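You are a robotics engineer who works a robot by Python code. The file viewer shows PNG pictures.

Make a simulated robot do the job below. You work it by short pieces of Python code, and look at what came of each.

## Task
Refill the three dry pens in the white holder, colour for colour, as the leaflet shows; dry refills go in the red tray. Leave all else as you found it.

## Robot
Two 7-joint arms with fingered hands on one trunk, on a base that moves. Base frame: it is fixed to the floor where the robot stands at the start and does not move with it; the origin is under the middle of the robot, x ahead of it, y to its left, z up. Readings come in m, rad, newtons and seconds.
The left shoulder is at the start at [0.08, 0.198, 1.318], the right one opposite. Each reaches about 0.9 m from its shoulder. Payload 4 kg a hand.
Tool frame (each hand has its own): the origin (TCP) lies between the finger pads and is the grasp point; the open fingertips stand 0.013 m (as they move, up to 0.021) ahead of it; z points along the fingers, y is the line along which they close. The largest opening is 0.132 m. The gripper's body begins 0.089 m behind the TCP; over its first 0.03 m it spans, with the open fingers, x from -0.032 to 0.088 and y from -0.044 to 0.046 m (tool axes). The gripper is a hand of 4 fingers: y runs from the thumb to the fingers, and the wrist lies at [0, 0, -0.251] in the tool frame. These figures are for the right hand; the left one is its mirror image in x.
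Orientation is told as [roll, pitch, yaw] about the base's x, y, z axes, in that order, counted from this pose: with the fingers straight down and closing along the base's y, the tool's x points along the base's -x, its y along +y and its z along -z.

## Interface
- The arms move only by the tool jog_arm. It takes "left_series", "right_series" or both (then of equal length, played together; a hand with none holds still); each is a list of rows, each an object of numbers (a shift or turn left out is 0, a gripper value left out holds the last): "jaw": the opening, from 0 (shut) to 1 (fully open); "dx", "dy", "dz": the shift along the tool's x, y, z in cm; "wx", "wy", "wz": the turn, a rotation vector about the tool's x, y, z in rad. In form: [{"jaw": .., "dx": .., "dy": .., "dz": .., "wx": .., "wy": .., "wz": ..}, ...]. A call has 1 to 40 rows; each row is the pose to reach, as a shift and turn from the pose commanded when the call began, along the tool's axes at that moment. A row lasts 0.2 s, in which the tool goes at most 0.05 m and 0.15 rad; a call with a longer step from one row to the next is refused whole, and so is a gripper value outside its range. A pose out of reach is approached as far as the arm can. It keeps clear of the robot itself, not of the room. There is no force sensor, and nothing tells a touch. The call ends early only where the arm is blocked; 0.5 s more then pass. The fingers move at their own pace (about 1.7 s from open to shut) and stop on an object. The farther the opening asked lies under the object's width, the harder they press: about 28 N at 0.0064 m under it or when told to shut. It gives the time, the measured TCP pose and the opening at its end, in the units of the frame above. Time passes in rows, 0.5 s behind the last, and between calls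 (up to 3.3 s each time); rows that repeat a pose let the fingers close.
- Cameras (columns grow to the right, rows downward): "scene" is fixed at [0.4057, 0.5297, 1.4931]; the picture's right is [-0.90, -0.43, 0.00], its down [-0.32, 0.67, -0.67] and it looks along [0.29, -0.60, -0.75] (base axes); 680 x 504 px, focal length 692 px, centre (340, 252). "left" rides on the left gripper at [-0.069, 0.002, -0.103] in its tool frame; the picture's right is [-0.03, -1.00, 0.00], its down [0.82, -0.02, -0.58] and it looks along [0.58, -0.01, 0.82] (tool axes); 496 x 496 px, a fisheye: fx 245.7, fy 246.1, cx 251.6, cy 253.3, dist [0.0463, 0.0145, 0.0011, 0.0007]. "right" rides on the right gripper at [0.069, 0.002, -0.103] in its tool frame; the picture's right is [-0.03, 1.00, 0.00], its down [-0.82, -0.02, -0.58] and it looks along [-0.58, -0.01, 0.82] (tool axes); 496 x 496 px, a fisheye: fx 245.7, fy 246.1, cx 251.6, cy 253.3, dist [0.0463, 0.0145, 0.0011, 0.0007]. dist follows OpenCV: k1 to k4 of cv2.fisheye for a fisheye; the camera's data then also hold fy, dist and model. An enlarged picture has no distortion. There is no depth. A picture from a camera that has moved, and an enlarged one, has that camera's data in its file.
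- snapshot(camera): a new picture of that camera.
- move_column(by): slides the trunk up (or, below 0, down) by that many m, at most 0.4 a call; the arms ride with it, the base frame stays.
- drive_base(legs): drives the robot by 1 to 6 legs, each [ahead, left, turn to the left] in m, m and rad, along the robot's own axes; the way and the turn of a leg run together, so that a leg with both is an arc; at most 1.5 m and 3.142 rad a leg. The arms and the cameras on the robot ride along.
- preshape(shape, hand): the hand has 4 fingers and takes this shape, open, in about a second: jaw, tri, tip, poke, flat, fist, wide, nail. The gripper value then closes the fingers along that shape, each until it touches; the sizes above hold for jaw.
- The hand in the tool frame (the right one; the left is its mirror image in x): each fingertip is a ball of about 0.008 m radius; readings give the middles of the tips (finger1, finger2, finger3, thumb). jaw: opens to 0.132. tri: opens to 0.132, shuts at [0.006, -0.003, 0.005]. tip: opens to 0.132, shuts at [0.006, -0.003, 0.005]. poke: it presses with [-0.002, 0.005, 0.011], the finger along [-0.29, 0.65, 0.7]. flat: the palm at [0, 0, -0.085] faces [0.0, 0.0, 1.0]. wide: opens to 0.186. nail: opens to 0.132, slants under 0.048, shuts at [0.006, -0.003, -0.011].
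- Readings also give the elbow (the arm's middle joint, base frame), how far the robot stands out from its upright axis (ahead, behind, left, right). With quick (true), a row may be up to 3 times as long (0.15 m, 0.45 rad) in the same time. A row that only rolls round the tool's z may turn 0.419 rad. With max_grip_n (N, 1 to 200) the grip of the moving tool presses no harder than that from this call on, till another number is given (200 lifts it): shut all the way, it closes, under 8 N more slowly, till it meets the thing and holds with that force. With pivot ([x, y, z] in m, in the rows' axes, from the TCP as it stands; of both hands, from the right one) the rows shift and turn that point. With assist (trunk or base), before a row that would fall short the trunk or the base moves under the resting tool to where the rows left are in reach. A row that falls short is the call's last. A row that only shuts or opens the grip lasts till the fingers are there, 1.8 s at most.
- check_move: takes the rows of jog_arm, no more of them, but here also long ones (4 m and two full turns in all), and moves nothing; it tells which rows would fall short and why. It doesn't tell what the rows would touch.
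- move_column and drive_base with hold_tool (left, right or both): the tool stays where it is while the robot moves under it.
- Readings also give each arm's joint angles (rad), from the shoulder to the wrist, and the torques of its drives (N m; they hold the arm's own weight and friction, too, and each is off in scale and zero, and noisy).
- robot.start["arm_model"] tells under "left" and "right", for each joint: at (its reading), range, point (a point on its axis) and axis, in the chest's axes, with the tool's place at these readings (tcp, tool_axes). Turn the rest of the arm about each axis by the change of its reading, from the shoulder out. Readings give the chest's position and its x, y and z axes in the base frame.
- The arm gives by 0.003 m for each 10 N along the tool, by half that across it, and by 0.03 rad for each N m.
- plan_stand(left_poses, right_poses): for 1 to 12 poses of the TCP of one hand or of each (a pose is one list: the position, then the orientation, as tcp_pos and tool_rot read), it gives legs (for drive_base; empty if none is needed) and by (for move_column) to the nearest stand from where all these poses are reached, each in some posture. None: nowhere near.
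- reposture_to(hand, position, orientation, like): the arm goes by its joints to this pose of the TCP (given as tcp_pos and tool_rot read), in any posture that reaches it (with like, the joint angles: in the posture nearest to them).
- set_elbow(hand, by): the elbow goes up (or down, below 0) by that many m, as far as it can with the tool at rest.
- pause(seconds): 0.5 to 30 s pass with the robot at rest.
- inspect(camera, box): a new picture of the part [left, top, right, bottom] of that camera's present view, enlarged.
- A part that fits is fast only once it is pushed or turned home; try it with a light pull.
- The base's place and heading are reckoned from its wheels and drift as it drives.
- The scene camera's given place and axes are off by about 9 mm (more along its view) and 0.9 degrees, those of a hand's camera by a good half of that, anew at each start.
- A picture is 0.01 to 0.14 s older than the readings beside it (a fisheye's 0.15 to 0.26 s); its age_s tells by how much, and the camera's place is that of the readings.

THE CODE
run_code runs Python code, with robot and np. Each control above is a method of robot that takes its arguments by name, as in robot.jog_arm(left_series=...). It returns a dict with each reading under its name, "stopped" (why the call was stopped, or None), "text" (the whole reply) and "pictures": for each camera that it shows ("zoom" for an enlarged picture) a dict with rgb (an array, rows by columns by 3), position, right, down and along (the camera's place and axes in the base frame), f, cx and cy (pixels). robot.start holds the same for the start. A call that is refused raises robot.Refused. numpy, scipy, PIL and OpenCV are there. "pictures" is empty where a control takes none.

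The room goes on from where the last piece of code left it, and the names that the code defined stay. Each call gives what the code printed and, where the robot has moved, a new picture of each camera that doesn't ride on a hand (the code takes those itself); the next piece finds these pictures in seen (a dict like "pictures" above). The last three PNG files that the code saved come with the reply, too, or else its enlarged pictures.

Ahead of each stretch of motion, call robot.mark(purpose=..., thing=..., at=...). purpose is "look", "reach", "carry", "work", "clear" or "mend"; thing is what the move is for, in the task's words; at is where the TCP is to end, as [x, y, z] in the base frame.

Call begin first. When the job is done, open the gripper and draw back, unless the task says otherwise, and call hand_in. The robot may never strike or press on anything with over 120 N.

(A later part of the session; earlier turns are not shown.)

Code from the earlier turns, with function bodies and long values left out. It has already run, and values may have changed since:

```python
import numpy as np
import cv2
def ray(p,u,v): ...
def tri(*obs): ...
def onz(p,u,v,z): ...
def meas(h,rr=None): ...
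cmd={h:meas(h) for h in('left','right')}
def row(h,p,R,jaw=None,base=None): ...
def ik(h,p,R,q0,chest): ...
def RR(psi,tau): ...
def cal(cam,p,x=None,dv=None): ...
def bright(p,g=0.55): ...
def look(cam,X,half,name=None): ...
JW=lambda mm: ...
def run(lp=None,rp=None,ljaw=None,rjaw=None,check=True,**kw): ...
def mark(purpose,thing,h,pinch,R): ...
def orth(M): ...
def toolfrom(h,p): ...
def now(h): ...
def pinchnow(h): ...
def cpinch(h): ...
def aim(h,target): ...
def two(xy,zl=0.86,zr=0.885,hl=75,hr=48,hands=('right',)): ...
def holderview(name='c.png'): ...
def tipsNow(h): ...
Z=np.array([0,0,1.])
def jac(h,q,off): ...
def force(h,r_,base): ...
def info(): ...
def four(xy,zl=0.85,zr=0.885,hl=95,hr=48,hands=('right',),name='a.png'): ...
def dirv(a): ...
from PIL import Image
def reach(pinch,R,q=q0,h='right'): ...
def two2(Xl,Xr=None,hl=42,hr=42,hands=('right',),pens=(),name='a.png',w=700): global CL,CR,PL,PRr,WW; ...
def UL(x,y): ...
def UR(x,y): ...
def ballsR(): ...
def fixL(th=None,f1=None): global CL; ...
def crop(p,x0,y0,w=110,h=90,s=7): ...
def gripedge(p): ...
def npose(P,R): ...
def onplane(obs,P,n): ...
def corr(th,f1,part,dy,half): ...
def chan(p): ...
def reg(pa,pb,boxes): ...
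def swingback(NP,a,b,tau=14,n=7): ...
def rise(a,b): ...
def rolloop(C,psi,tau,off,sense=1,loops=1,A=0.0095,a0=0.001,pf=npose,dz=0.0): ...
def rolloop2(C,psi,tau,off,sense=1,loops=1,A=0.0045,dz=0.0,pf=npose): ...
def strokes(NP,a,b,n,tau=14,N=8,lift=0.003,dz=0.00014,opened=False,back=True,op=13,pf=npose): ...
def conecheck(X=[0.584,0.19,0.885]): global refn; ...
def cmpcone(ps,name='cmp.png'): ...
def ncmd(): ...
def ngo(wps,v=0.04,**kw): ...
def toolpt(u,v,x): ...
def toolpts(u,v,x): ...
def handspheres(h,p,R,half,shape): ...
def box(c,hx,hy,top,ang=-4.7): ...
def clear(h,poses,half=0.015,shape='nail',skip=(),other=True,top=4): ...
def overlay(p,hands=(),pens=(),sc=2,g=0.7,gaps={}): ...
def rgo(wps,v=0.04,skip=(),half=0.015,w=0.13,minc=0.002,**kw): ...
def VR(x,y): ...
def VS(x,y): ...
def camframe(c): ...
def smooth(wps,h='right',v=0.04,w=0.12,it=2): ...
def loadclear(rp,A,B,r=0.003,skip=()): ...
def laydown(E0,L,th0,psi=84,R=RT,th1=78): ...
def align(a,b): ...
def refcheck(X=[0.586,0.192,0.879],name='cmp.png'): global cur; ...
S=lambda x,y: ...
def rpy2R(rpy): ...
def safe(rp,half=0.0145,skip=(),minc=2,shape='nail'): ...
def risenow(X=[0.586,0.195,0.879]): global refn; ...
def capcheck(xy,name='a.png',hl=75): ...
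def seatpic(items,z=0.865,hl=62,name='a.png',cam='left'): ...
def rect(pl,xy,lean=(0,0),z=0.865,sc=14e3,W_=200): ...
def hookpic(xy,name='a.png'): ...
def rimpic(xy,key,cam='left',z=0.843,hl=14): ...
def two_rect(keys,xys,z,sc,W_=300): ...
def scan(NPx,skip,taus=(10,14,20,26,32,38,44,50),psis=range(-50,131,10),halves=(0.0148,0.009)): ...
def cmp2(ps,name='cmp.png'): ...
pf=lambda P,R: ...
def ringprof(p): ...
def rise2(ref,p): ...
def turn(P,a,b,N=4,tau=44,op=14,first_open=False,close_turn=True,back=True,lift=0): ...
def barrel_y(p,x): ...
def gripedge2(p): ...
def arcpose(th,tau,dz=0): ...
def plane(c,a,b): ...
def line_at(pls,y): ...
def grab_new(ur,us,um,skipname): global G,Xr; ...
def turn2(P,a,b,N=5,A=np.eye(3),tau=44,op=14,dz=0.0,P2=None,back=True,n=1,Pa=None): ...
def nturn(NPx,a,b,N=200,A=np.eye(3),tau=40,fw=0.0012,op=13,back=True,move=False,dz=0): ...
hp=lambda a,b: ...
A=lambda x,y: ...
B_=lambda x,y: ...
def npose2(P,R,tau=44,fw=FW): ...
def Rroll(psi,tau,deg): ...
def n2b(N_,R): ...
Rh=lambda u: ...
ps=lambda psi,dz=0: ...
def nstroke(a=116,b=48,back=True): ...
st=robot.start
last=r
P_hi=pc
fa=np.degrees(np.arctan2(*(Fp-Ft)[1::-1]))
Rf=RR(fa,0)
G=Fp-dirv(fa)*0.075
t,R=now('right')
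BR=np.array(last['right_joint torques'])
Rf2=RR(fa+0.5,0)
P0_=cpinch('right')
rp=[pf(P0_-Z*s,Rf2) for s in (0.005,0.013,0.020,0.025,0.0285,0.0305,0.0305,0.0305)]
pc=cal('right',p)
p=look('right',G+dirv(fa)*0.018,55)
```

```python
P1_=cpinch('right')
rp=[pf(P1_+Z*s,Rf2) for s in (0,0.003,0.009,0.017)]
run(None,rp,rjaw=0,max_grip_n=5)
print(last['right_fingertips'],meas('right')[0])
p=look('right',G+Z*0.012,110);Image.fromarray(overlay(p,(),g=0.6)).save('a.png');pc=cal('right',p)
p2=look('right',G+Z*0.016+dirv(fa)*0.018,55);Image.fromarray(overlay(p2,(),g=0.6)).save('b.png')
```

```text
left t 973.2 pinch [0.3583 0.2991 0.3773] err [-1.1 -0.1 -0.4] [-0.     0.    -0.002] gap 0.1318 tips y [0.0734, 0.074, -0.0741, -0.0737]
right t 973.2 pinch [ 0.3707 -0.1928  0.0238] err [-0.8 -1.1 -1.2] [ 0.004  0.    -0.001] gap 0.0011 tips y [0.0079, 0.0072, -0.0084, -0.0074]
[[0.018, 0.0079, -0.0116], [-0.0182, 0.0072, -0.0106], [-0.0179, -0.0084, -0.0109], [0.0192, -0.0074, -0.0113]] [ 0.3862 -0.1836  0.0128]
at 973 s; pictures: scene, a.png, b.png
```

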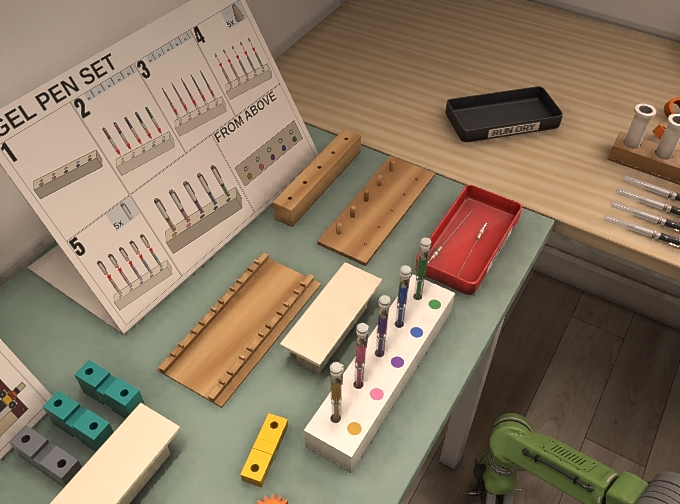

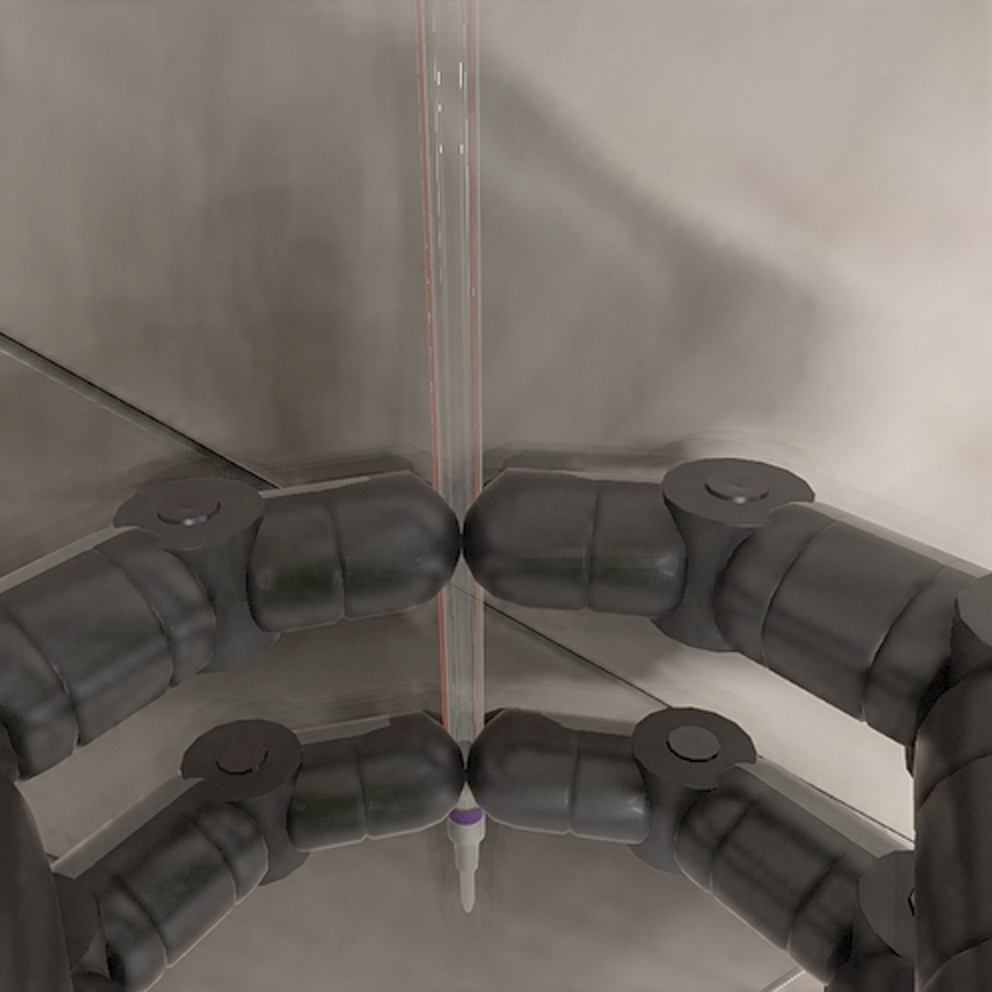

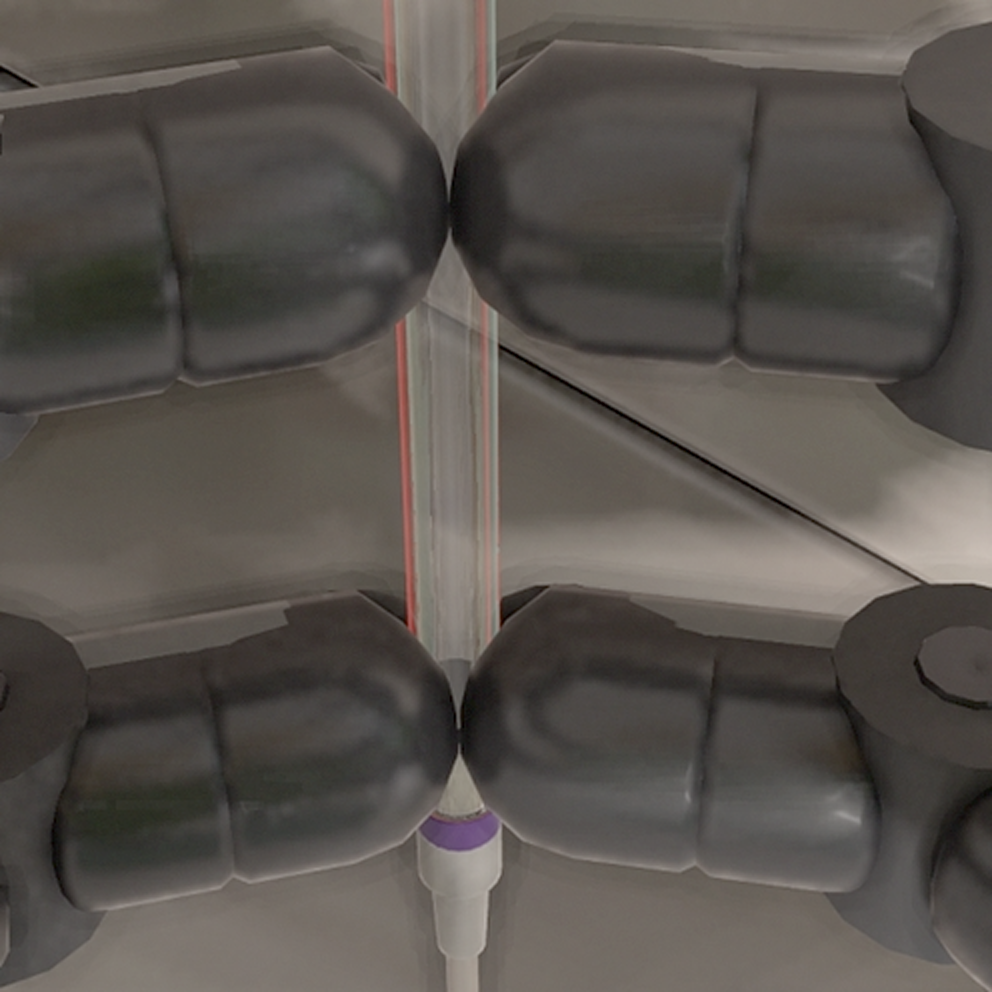

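```python
P2_=cpinch('right')
TRv=np.array([0.325,-0.06,0.31])
rp=[pf(P2_+Z*s,Rf2) for s in (0.008,0.018)]
c_save=cmd['right'];cmd['right']=rp[-1]
rp+=smooth([(P2_+np.array([-0.008,0.015,0.10]),Rf2),(TRv,Rf2)],v=0.028);cmd['right']=c_save
mark('mend','dry purple refill to the red tray','right',[0.545,-0.175,0.78],RR(86,0))
run(None,rp,rjaw=0,max_grip_n=5)
p=look('right',cpinch('right'),125);Image.fromarray(overlay(p,(),g=0.6)).save('a.png')
print(last['stands out'],last['robot x, y, heading'],last['right_elbow'],last['right_joint angles'])
q=np.array(last['right_joint angles'])
for cz in(1.2,1.25,1.3):
    for z in(0.83,0.775):
        qq,e=ik('right',*pf([0.543,-0.178,z],RR(86,0)),q,np.array([-0.079,0.1477,cz]));print(cz,z,round(e,4),qq.round(2))
```

```text
left t 976.5 pinch [0.3581 0.2992 0.3774] err [-1.3  0.  -0.3] [ 0.001 -0.001  0.003] gap 0.1318 tips y [0.0734, 0.074, -0.0741, -0.0737]
right t 976.5 pinch [ 0.3235 -0.0618  0.3103] err [-1.5 -1.8  0.3] [ 0.004 -0.    -0.001] gap 0.0011 tips y [0.0066, 0.0072, -0.0084, -0.0074]
[0.481, 0.275, 0.289, 0.275] [-0.0832, 0.1459, -0.003] [0.0419, -0.0525, 0.4791] [0.009, -0.668, 1.473, 1.131, 0.995, -2.512, -1.119]
1.2 0.83 0.0 [ 0.2   0.52  0.65  0.68  0.87 -2.34 -2.4 ]
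1.2 0.775 0.0 [ 0.2   0.52  0.56  0.64  0.73 -2.12 -2.54]
1.25 0.83 0.0 [ 0.2   0.52  0.57  0.64  0.74 -2.14 -2.53]
1.25 0.775 0.0 [ 0.2   0.56  0.44  0.58  0.62 -1.93 -2.65]
1.3 0.83 0.0 [ 0.2   0.55  0.46  0.58  0.63 -1.95 -2.64]
1.3 0.775 0.0001 [ 0.2   0.66  0.27  0.49  0.52 -1.71 -2.75]
at 976 s; pictures: scene, a.png
```

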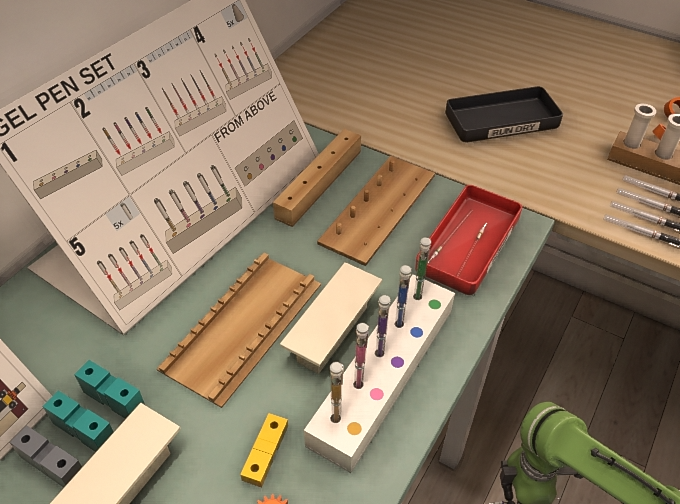

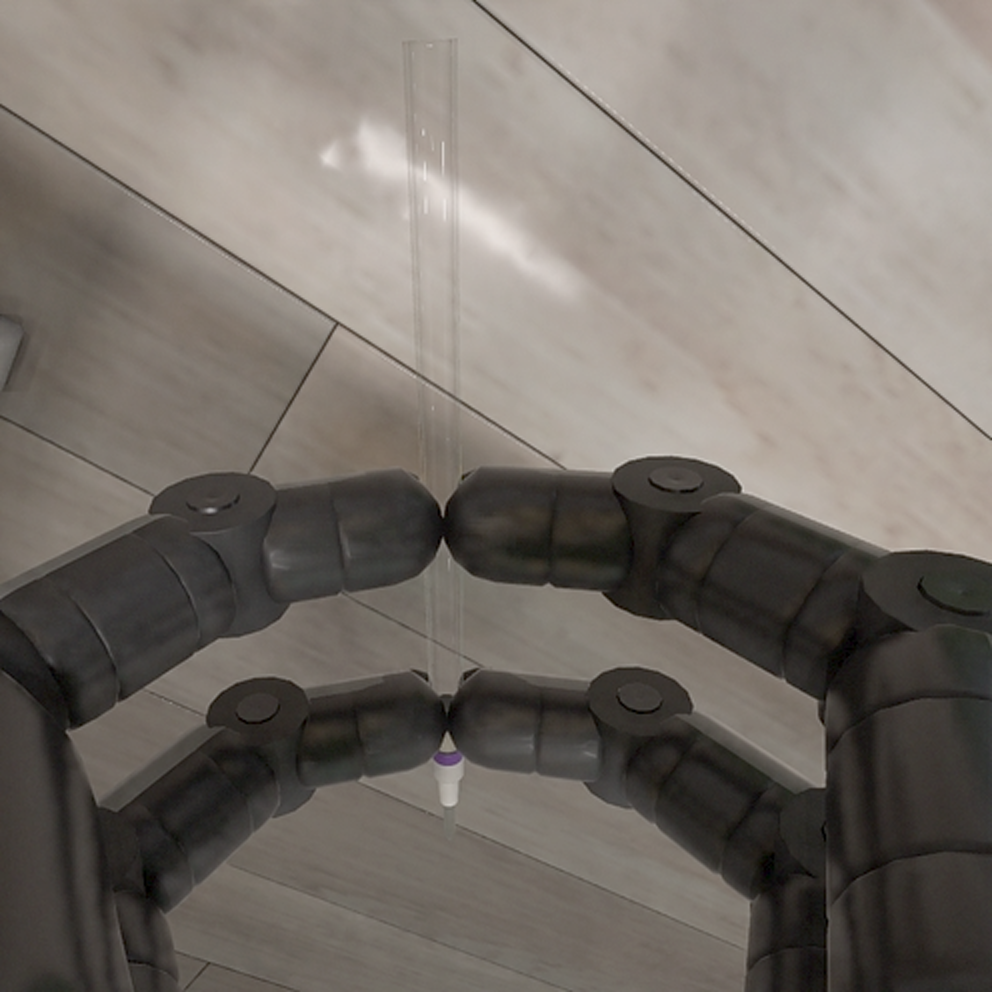

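```python
r=robot.move_column(by=0.4);last=r;print(r['stopped'],r['chest position'],r['right_tcp_pos'],r['right_finger_gap'])
assert r['stopped'] is None
r=robot.move_column(by=0.15);last=r;print(r['stopped'],r['chest position'],r['right_tcp_pos'],r['left_tcp_pos'],r['right_finger_gap'])
cmd['right']=meas('right');cmd['left']=meas('left')
p=look('right',cpinch('right'),125);Image.fromarray(overlay(p,(),g=0.6)).save('a.png')
ps_=look('scene',[0.543,-0.165,0.775],62);Image.fromarray(overlay(ps_,(),g=0.7)).save('b.png')
pt_=look('right',[0.543,-0.165,0.775],75);Image.fromarray(overlay(pt_,(),g=0.7)).save('c.png')
```

```text
None [-0.0791, 0.1477, 1.0927] [0.3421, -0.0519, 0.6984] 0.0007
None [-0.0785, 0.1479, 1.2399] [0.3409, -0.0516, 0.8464] [0.3634, 0.2993, 0.9449] 0.0003
at 986 s; pictures: scene, a.png, b.png, c.png
```

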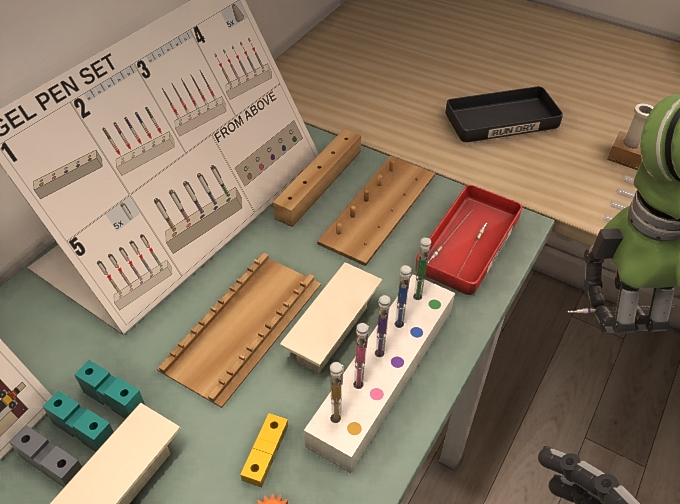

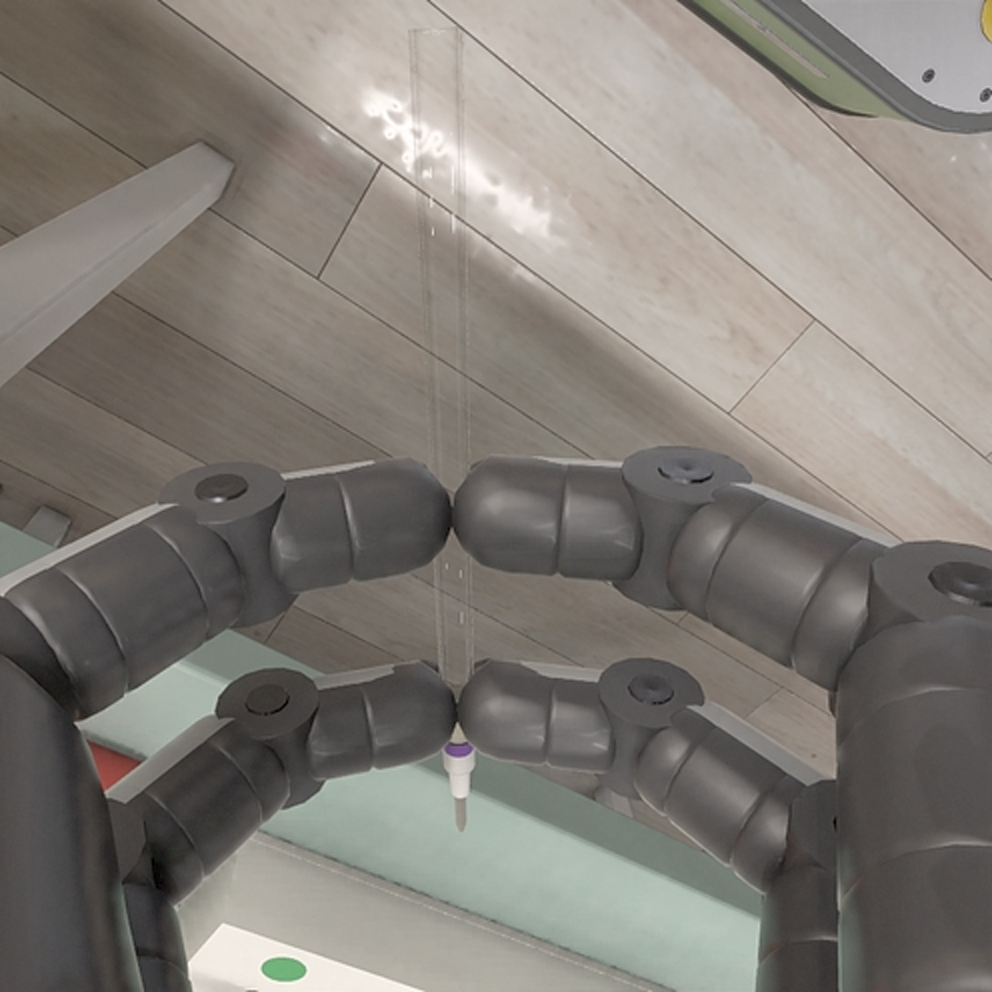

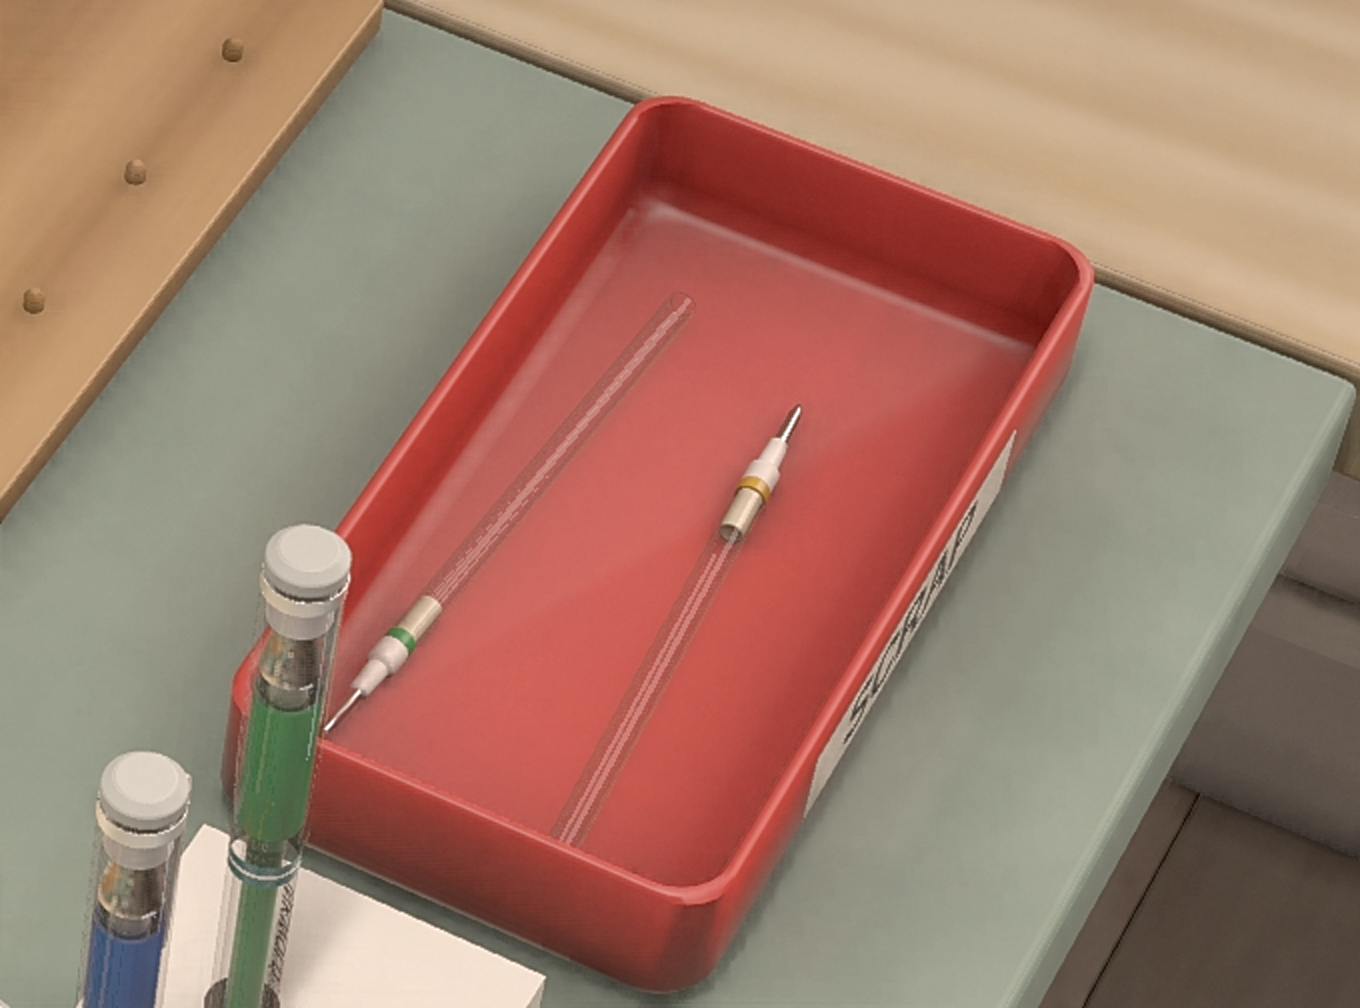

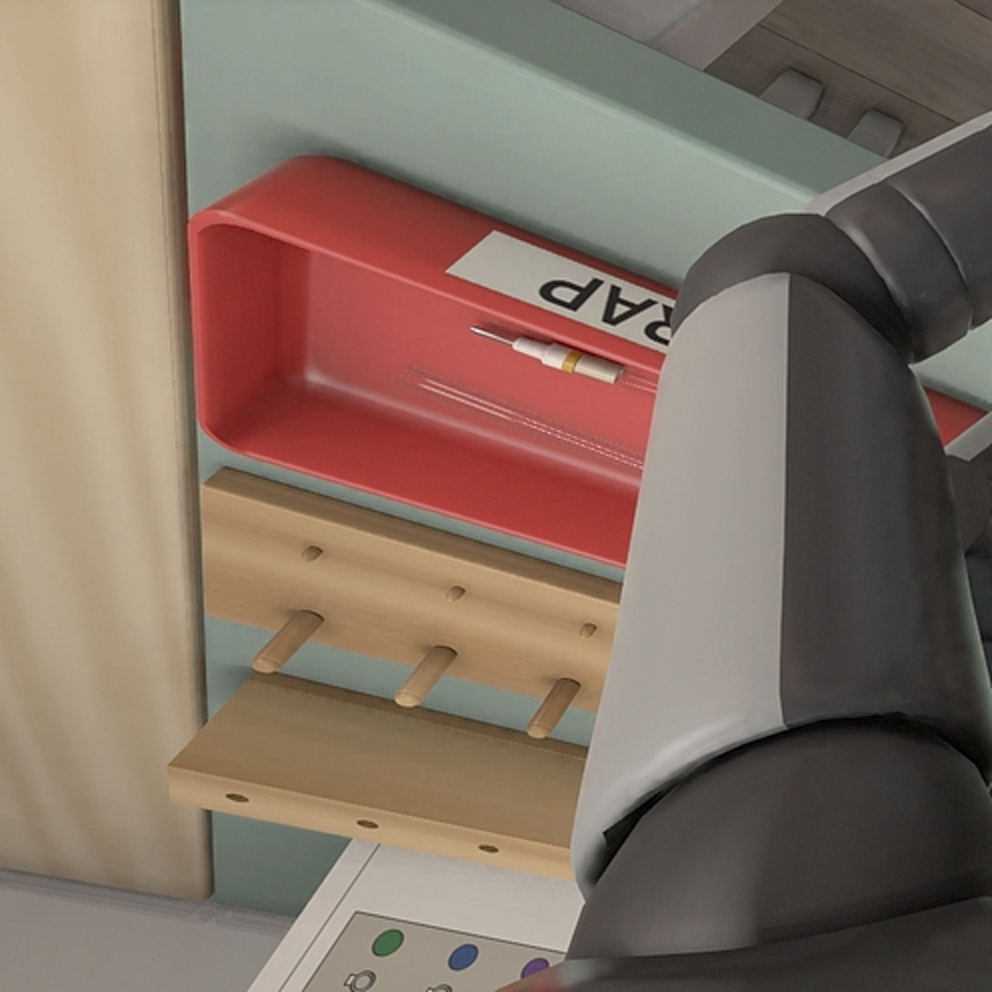

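```python
sc_=cal('scene',ps_);rc_=cal('right',pt_)
L1=[onz(sc_,u/2,v/2,0.789) for u,v in[(628,122),(345,528),(245,668)]];L2=[onz(sc_,u/2,v/2,0.789) for u,v in[(1078,290),(745,865)]]
S1=[onz(sc_,u/2,v/2,0.789) for u,v in[(700,105),(1055,240)]];S2=[onz(sc_,u/2,v/2,0.789) for u,v in[(330,745),(650,890)]]
print(L1,L2,S1,S2,sep='\n')
print('orange tip',onz(sc_,799/2,407/2,0.7655),onz(rc_,472/2,328/2,0.7655),tri((sc_,799/2,407/2),(rc_,472/2,328/2)))
print('orange tail',onz(sc_,567/2,840/2,0.7655),'green',onz(sc_,682/2,303/2,0.7655),onz(sc_,327/2,730/2,0.7655),onz(rc_,405/2,378/2,0.7655))
print('rim right cam',[onz(rc_,u/2,v/2,0.789) for u,v in[(230,218),(660,352),(200,250),(203,410),(240,456),(620,563)]])
# refill in the tool frame
pc=cal('right',p);t,R=now('right')
def ontool(pc,u,v,zt):
    o,d=ray(pc,u,v);o=R.T@(o-t);d=R.T@d;return o+d*(zt-o[2])/d[2]
for zt in(-0.003,-0.005,-0.007):
    a=ontool(pc,461/2,831/2,zt);b=ontool(pc,436/2,30/2,zt);print(zt,a,b,np.linalg.norm(a-b))
```

```text
[array([ 0.581 , -0.2403,  0.789 ]), array([ 0.5899, -0.1209,  0.789 ]), array([ 0.593 , -0.0832,  0.789 ])]
[array([ 0.4945, -0.234 ,  0.789 ]), array([ 0.5043, -0.0793,  0.789 ])]
[array([ 0.5707, -0.2506,  0.789 ]), array([ 0.5019, -0.2447,  0.789 ])]
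[array([ 0.574 , -0.0735,  0.789 ]), array([ 0.5163, -0.0674,  0.789 ])]
orange tip [ 0.5337 -0.2077  0.7655] [ 0.534  -0.2083  0.7655] (array([ 0.5338, -0.2081,  0.7655]), [0.0002, 0.0002])
orange tail [ 0.5361 -0.0918  0.7655] green [ 0.5615 -0.224   0.7655] [ 0.5813 -0.0969  0.7655] [ 0.5633 -0.224   0.7655]
rim right cam [array([ 0.4906, -0.2387,  0.789 ]), array([ 0.4898, -0.1552,  0.789 ]), array([ 0.5038, -0.2453,  0.789 ]), array([ 0.5632, -0.2511,  0.789 ]), array([ 0.5792, -0.245 ,  0.789 ]), array([ 0.5838, -0.1554,  0.789 ])]
-0.003 [-0.0588  0.0001 -0.003 ] [ 0.073  -0.0015 -0.003 ] 0.13175880315128588
-0.005 [-0.0562  0.     -0.005 ] [ 0.073  -0.0015 -0.005 ] 0.12920501955590122
-0.007 [-0.0536 -0.     -0.007 ] [ 0.073  -0.0016 -0.007 ] 0.12665123596051647
at 986 s; pictures: none, as the robot has not moved
```

```python
R86=RR(86,0);TP=np.array([0.5426,-0.169,0.7895])
rp=smooth([(np.array([0.45,-0.135,0.86]),RR(62,0)),(TP+Z*0.06,R86),(TP+Z*0.025,R86)],v=0.028,w=0.1)
safe(rp,half=0.008,skip=(),minc=3)
print(loadclear(rp,np.array([-0.056,0,-0.0055]),np.array([0.073,0,-0.0055])))
mark('carry','dry purple refill','right',TP,R86)
run(None,rp,rjaw=0,max_grip_n=5)
pt_=look('right',TP,150);Image.fromarray(overlay(pt_,(),g=0.7)).save('a.png')
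ps_=look('scene',[0.543,-0.165,0.79],62);Image.fromarray(overlay(ps_,('right',),g=0.7)).save('b.png');print(now('right')[0],meas('right')[0],cmd['right'][0])
```

```text
12 rows; tray 17(workFnail,row 11); table 45(workFnail,row 11); green clip 77(box,row 11); green 81(box,row 11)
[('tray', 18, 11), ('table', 46, 11), ('holder', 57, 11), ('green clip', 75, 8)]
left t 989.3 pinch [0.3597 0.2995 0.9268] err [ 0.4 -0.1  0.1] [0. 0. 0.] gap 0.1318 tips y [0.0734, 0.074, -0.0741, -0.0737]
right t 989.3 pinch [ 0.5441 -0.1686  0.8168] err [1.5 0.3 2.2] [-0.005 -0.001  0.   ] gap 0.0002 tips y [0.0066, 0.0072, -0.0084, -0.0074]
[ 0.5443 -0.1503  0.8056] [ 0.5454 -0.1507  0.8057] [ 0.5439 -0.151   0.8035]
at 989 s; pictures: scene, a.png, b.png
```

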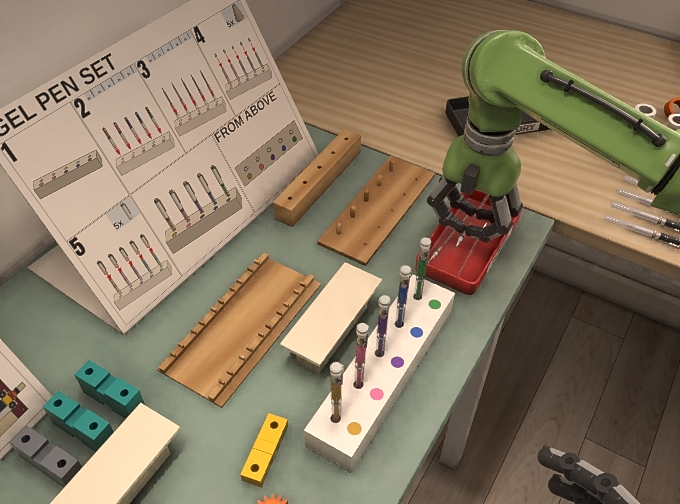

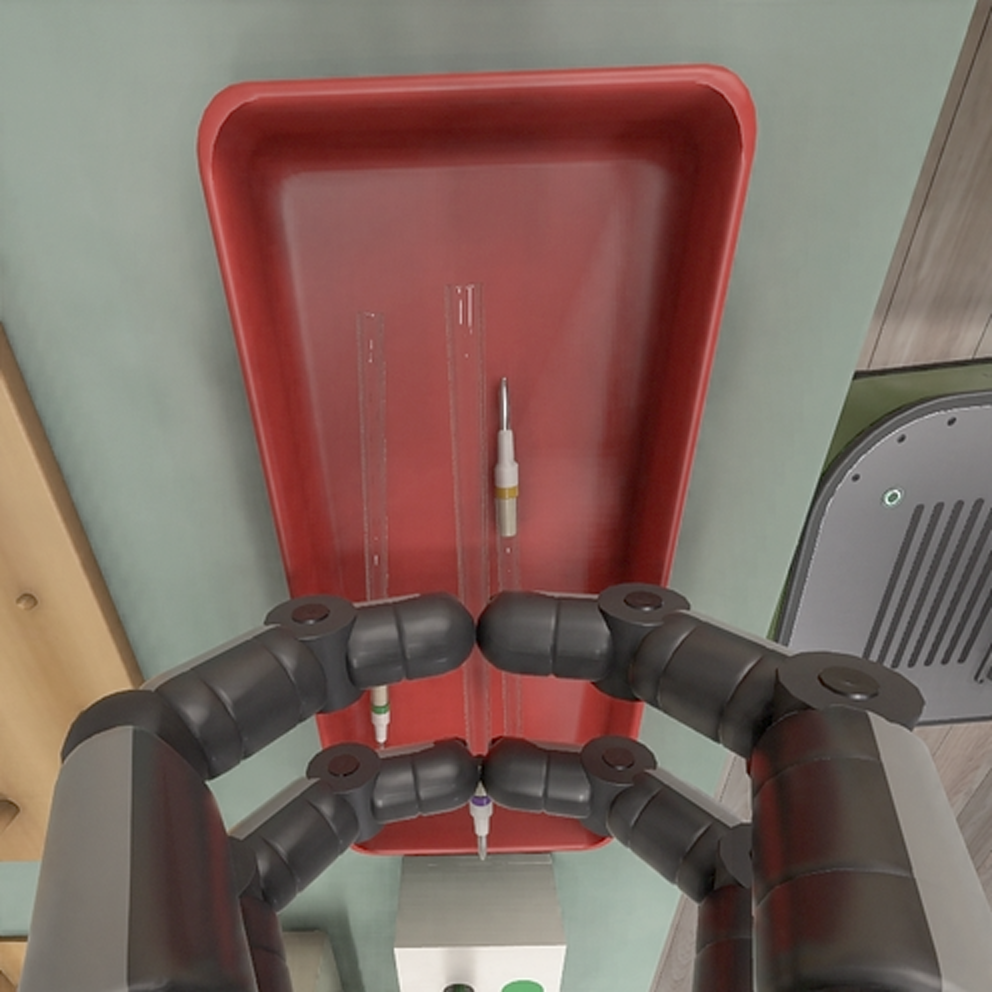

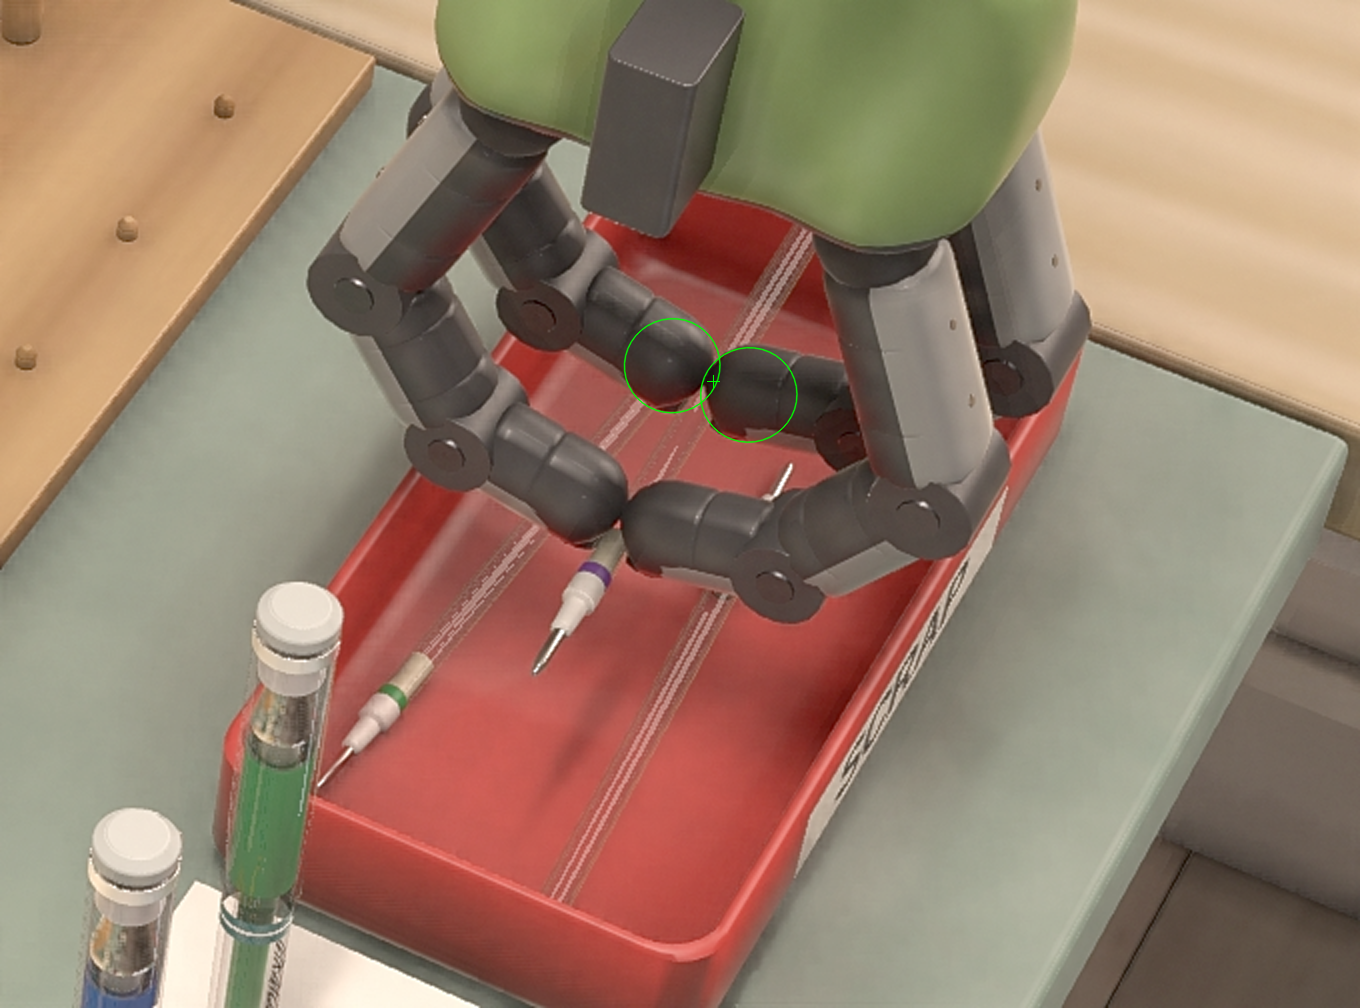

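```python
rc_=cal('right',pt_);t,R=now('right')
E=[R.T@(onz(rc_,u/2,v/2,0.789)-t) for u,v in[(214,165),(286,560),(745,165),(676,560)]];print(np.round(E,4))
mid=(E[1][1]+E[3][1])/2;print('mid',mid,'half',(E[3][1]-E[1][1])/2)
assert abs(mid)<0.004
P3_=cpinch('right')+R86[:,1]*mid*0.7
dn=pinchnow('right')[2]-0.7895;print(dn)
rp=[pf(P3_-Z*dn*s,R86) for s in (0.2,0.55,0.85,1,1,1,1)]
run(None,rp,rjaw=[0]*5+[JW(7)]*2,max_grip_n=5)
pt_=look('right',TP,150);Image.fromarray(overlay(pt_,(),g=0.7)).save('a.png')
ps_=look('scene',[0.543,-0.165,0.78],62);Image.fromarray(overlay(ps_,(),g=0.7)).save('b.png')
```

```text
[[ 0.0898 -0.0406  0.0172]
 [ 0.0235 -0.0428  0.0168]
 [ 0.0869  0.0441  0.0172]
 [ 0.0203  0.0455  0.0168]]
mid 0.001381877661472207 half 0.044156632712974625
0.02724157419150497
left t 991.4 pinch [0.3597 0.2995 0.9267] err [ 0.4 -0.1  0. ] [0. 0. 0.] gap 0.1318 tips y [0.0734, 0.074, -0.0741, -0.0737]
right t 991.4 pinch [ 0.541  -0.169   0.7877] err [-0.6 -0.1  0.3] [-0.005 -0.001  0.   ] gap 0.0059 tips y [0.0108, 0.0109, -0.0115, -0.0112]
at 991 s; pictures: scene, a.png, b.png
```

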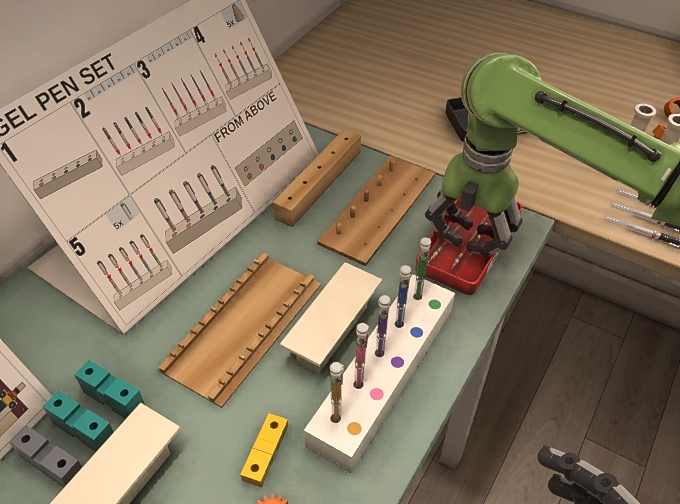

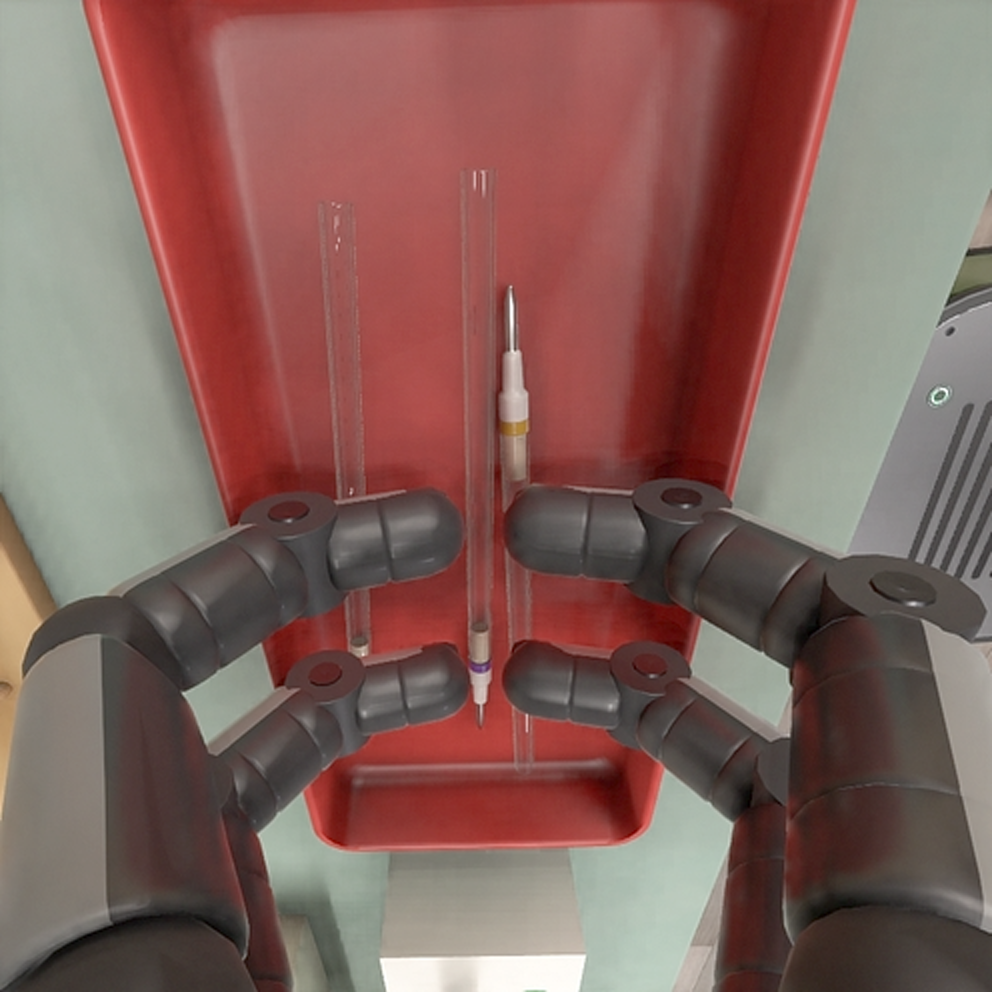

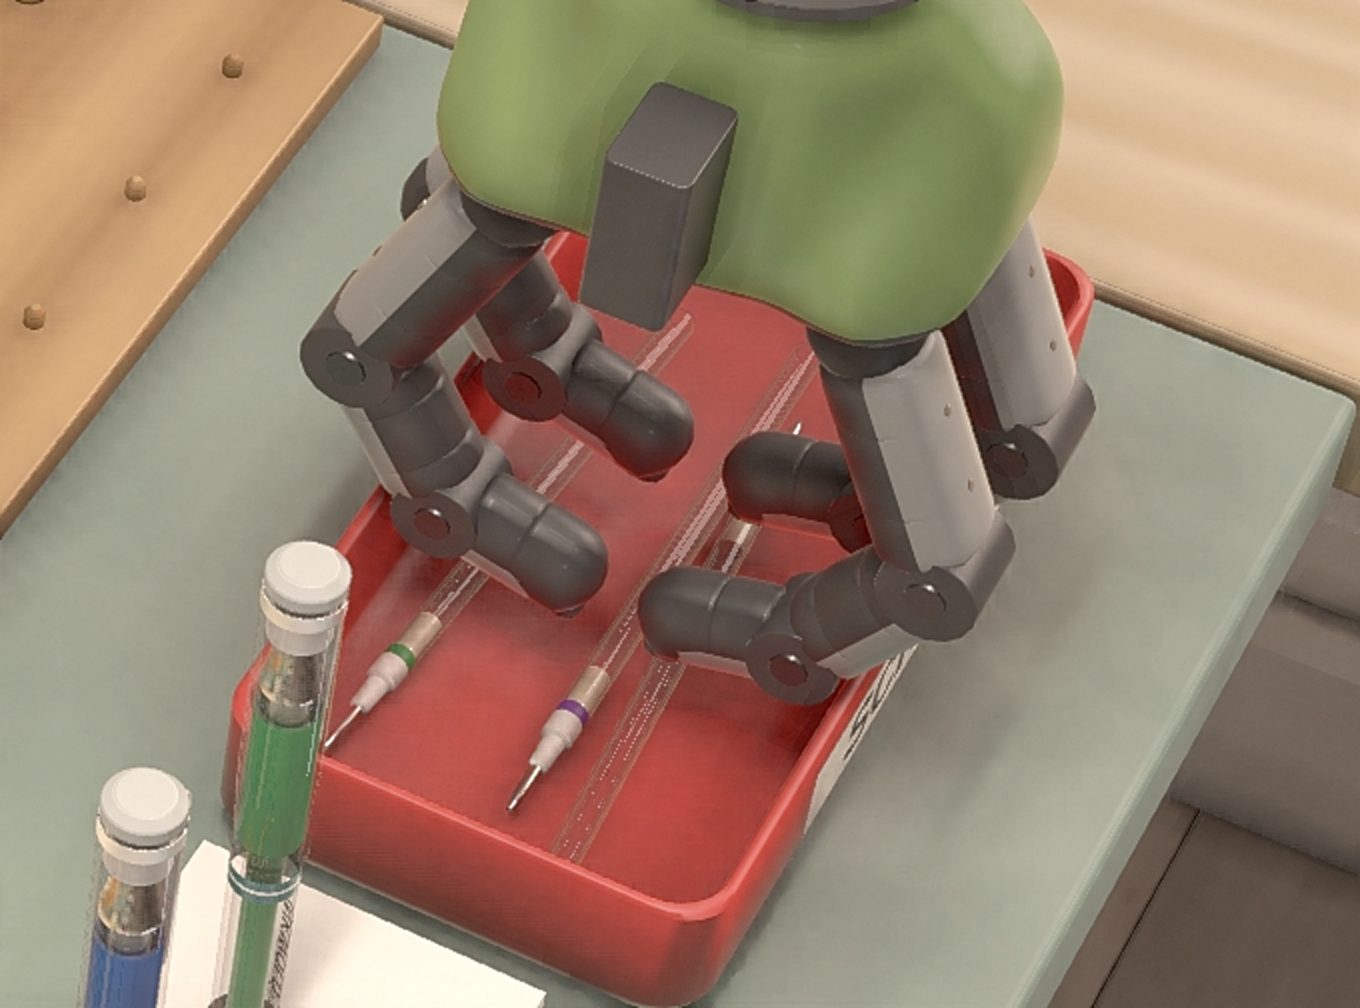

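```python
P4_=cpinch('right');END=np.array([0.36,-0.09,0.89])
rp=smooth([(P4_+Z*0.075,R86),(np.array([0.45,-0.135,0.885]),RR(55,0)),(END,RR(30,0))],v=0.035,w=0.12)
n=len(rp);jw=[JW(7)]*3+[1.0]*(n-3)
print([round(float(x[0][2]),3) for x in rp])
print(clear('right',rp[3:],0.074,shape='tri'))
mark('clear','red tray','right',END,RR(30,0))
run(None,rp,rjaw=jw,max_grip_n=200)
s=robot.snapshot(camera='scene')['pictures']['scene'];s0=st['pictures']['scene']
Image.fromarray(cv2.resize(np.hstack([bright(s0,0.8),bright(s,0.8)]),None,fx=1.3,fy=1.3,interpolation=cv2.INTER_CUBIC)).save('a.png')
p=look('scene',[0.572,0.09,0.845],122);Image.fromarray(overlay(p,(),g=0.75)).save('b.png')
ps_=look('scene',[0.543,-0.165,0.775],62);Image.fromarray(overlay(ps_,(),g=0.7)).save('c.png')
```

```text
[0.793, 0.827, 0.851, 0.861, 0.866, 0.87, 0.873, 0.875, 0.877, 0.878, 0.879]
tray 58(workTnail,row 0); table 86(workTnail,row 0); board 100(idleT0,row 0); green clip 103(box,row 0)
left t 994.3 pinch [0.3596 0.2996 0.9267] err [0.3 0.  0. ] [0. 0. 0.] gap 0.1318 tips y [0.0734, 0.074, -0.0741, -0.0737]
right t 994.3 pinch [ 0.3599 -0.0903  0.8914] err [-0.1 -0.3  1.3] [-0.008 -0.     0.003] gap 0.1318 tips y [0.0742, 0.0738, -0.0744, -0.0743]
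at 994 s; pictures: scene, a.png, b.png, c.png
```

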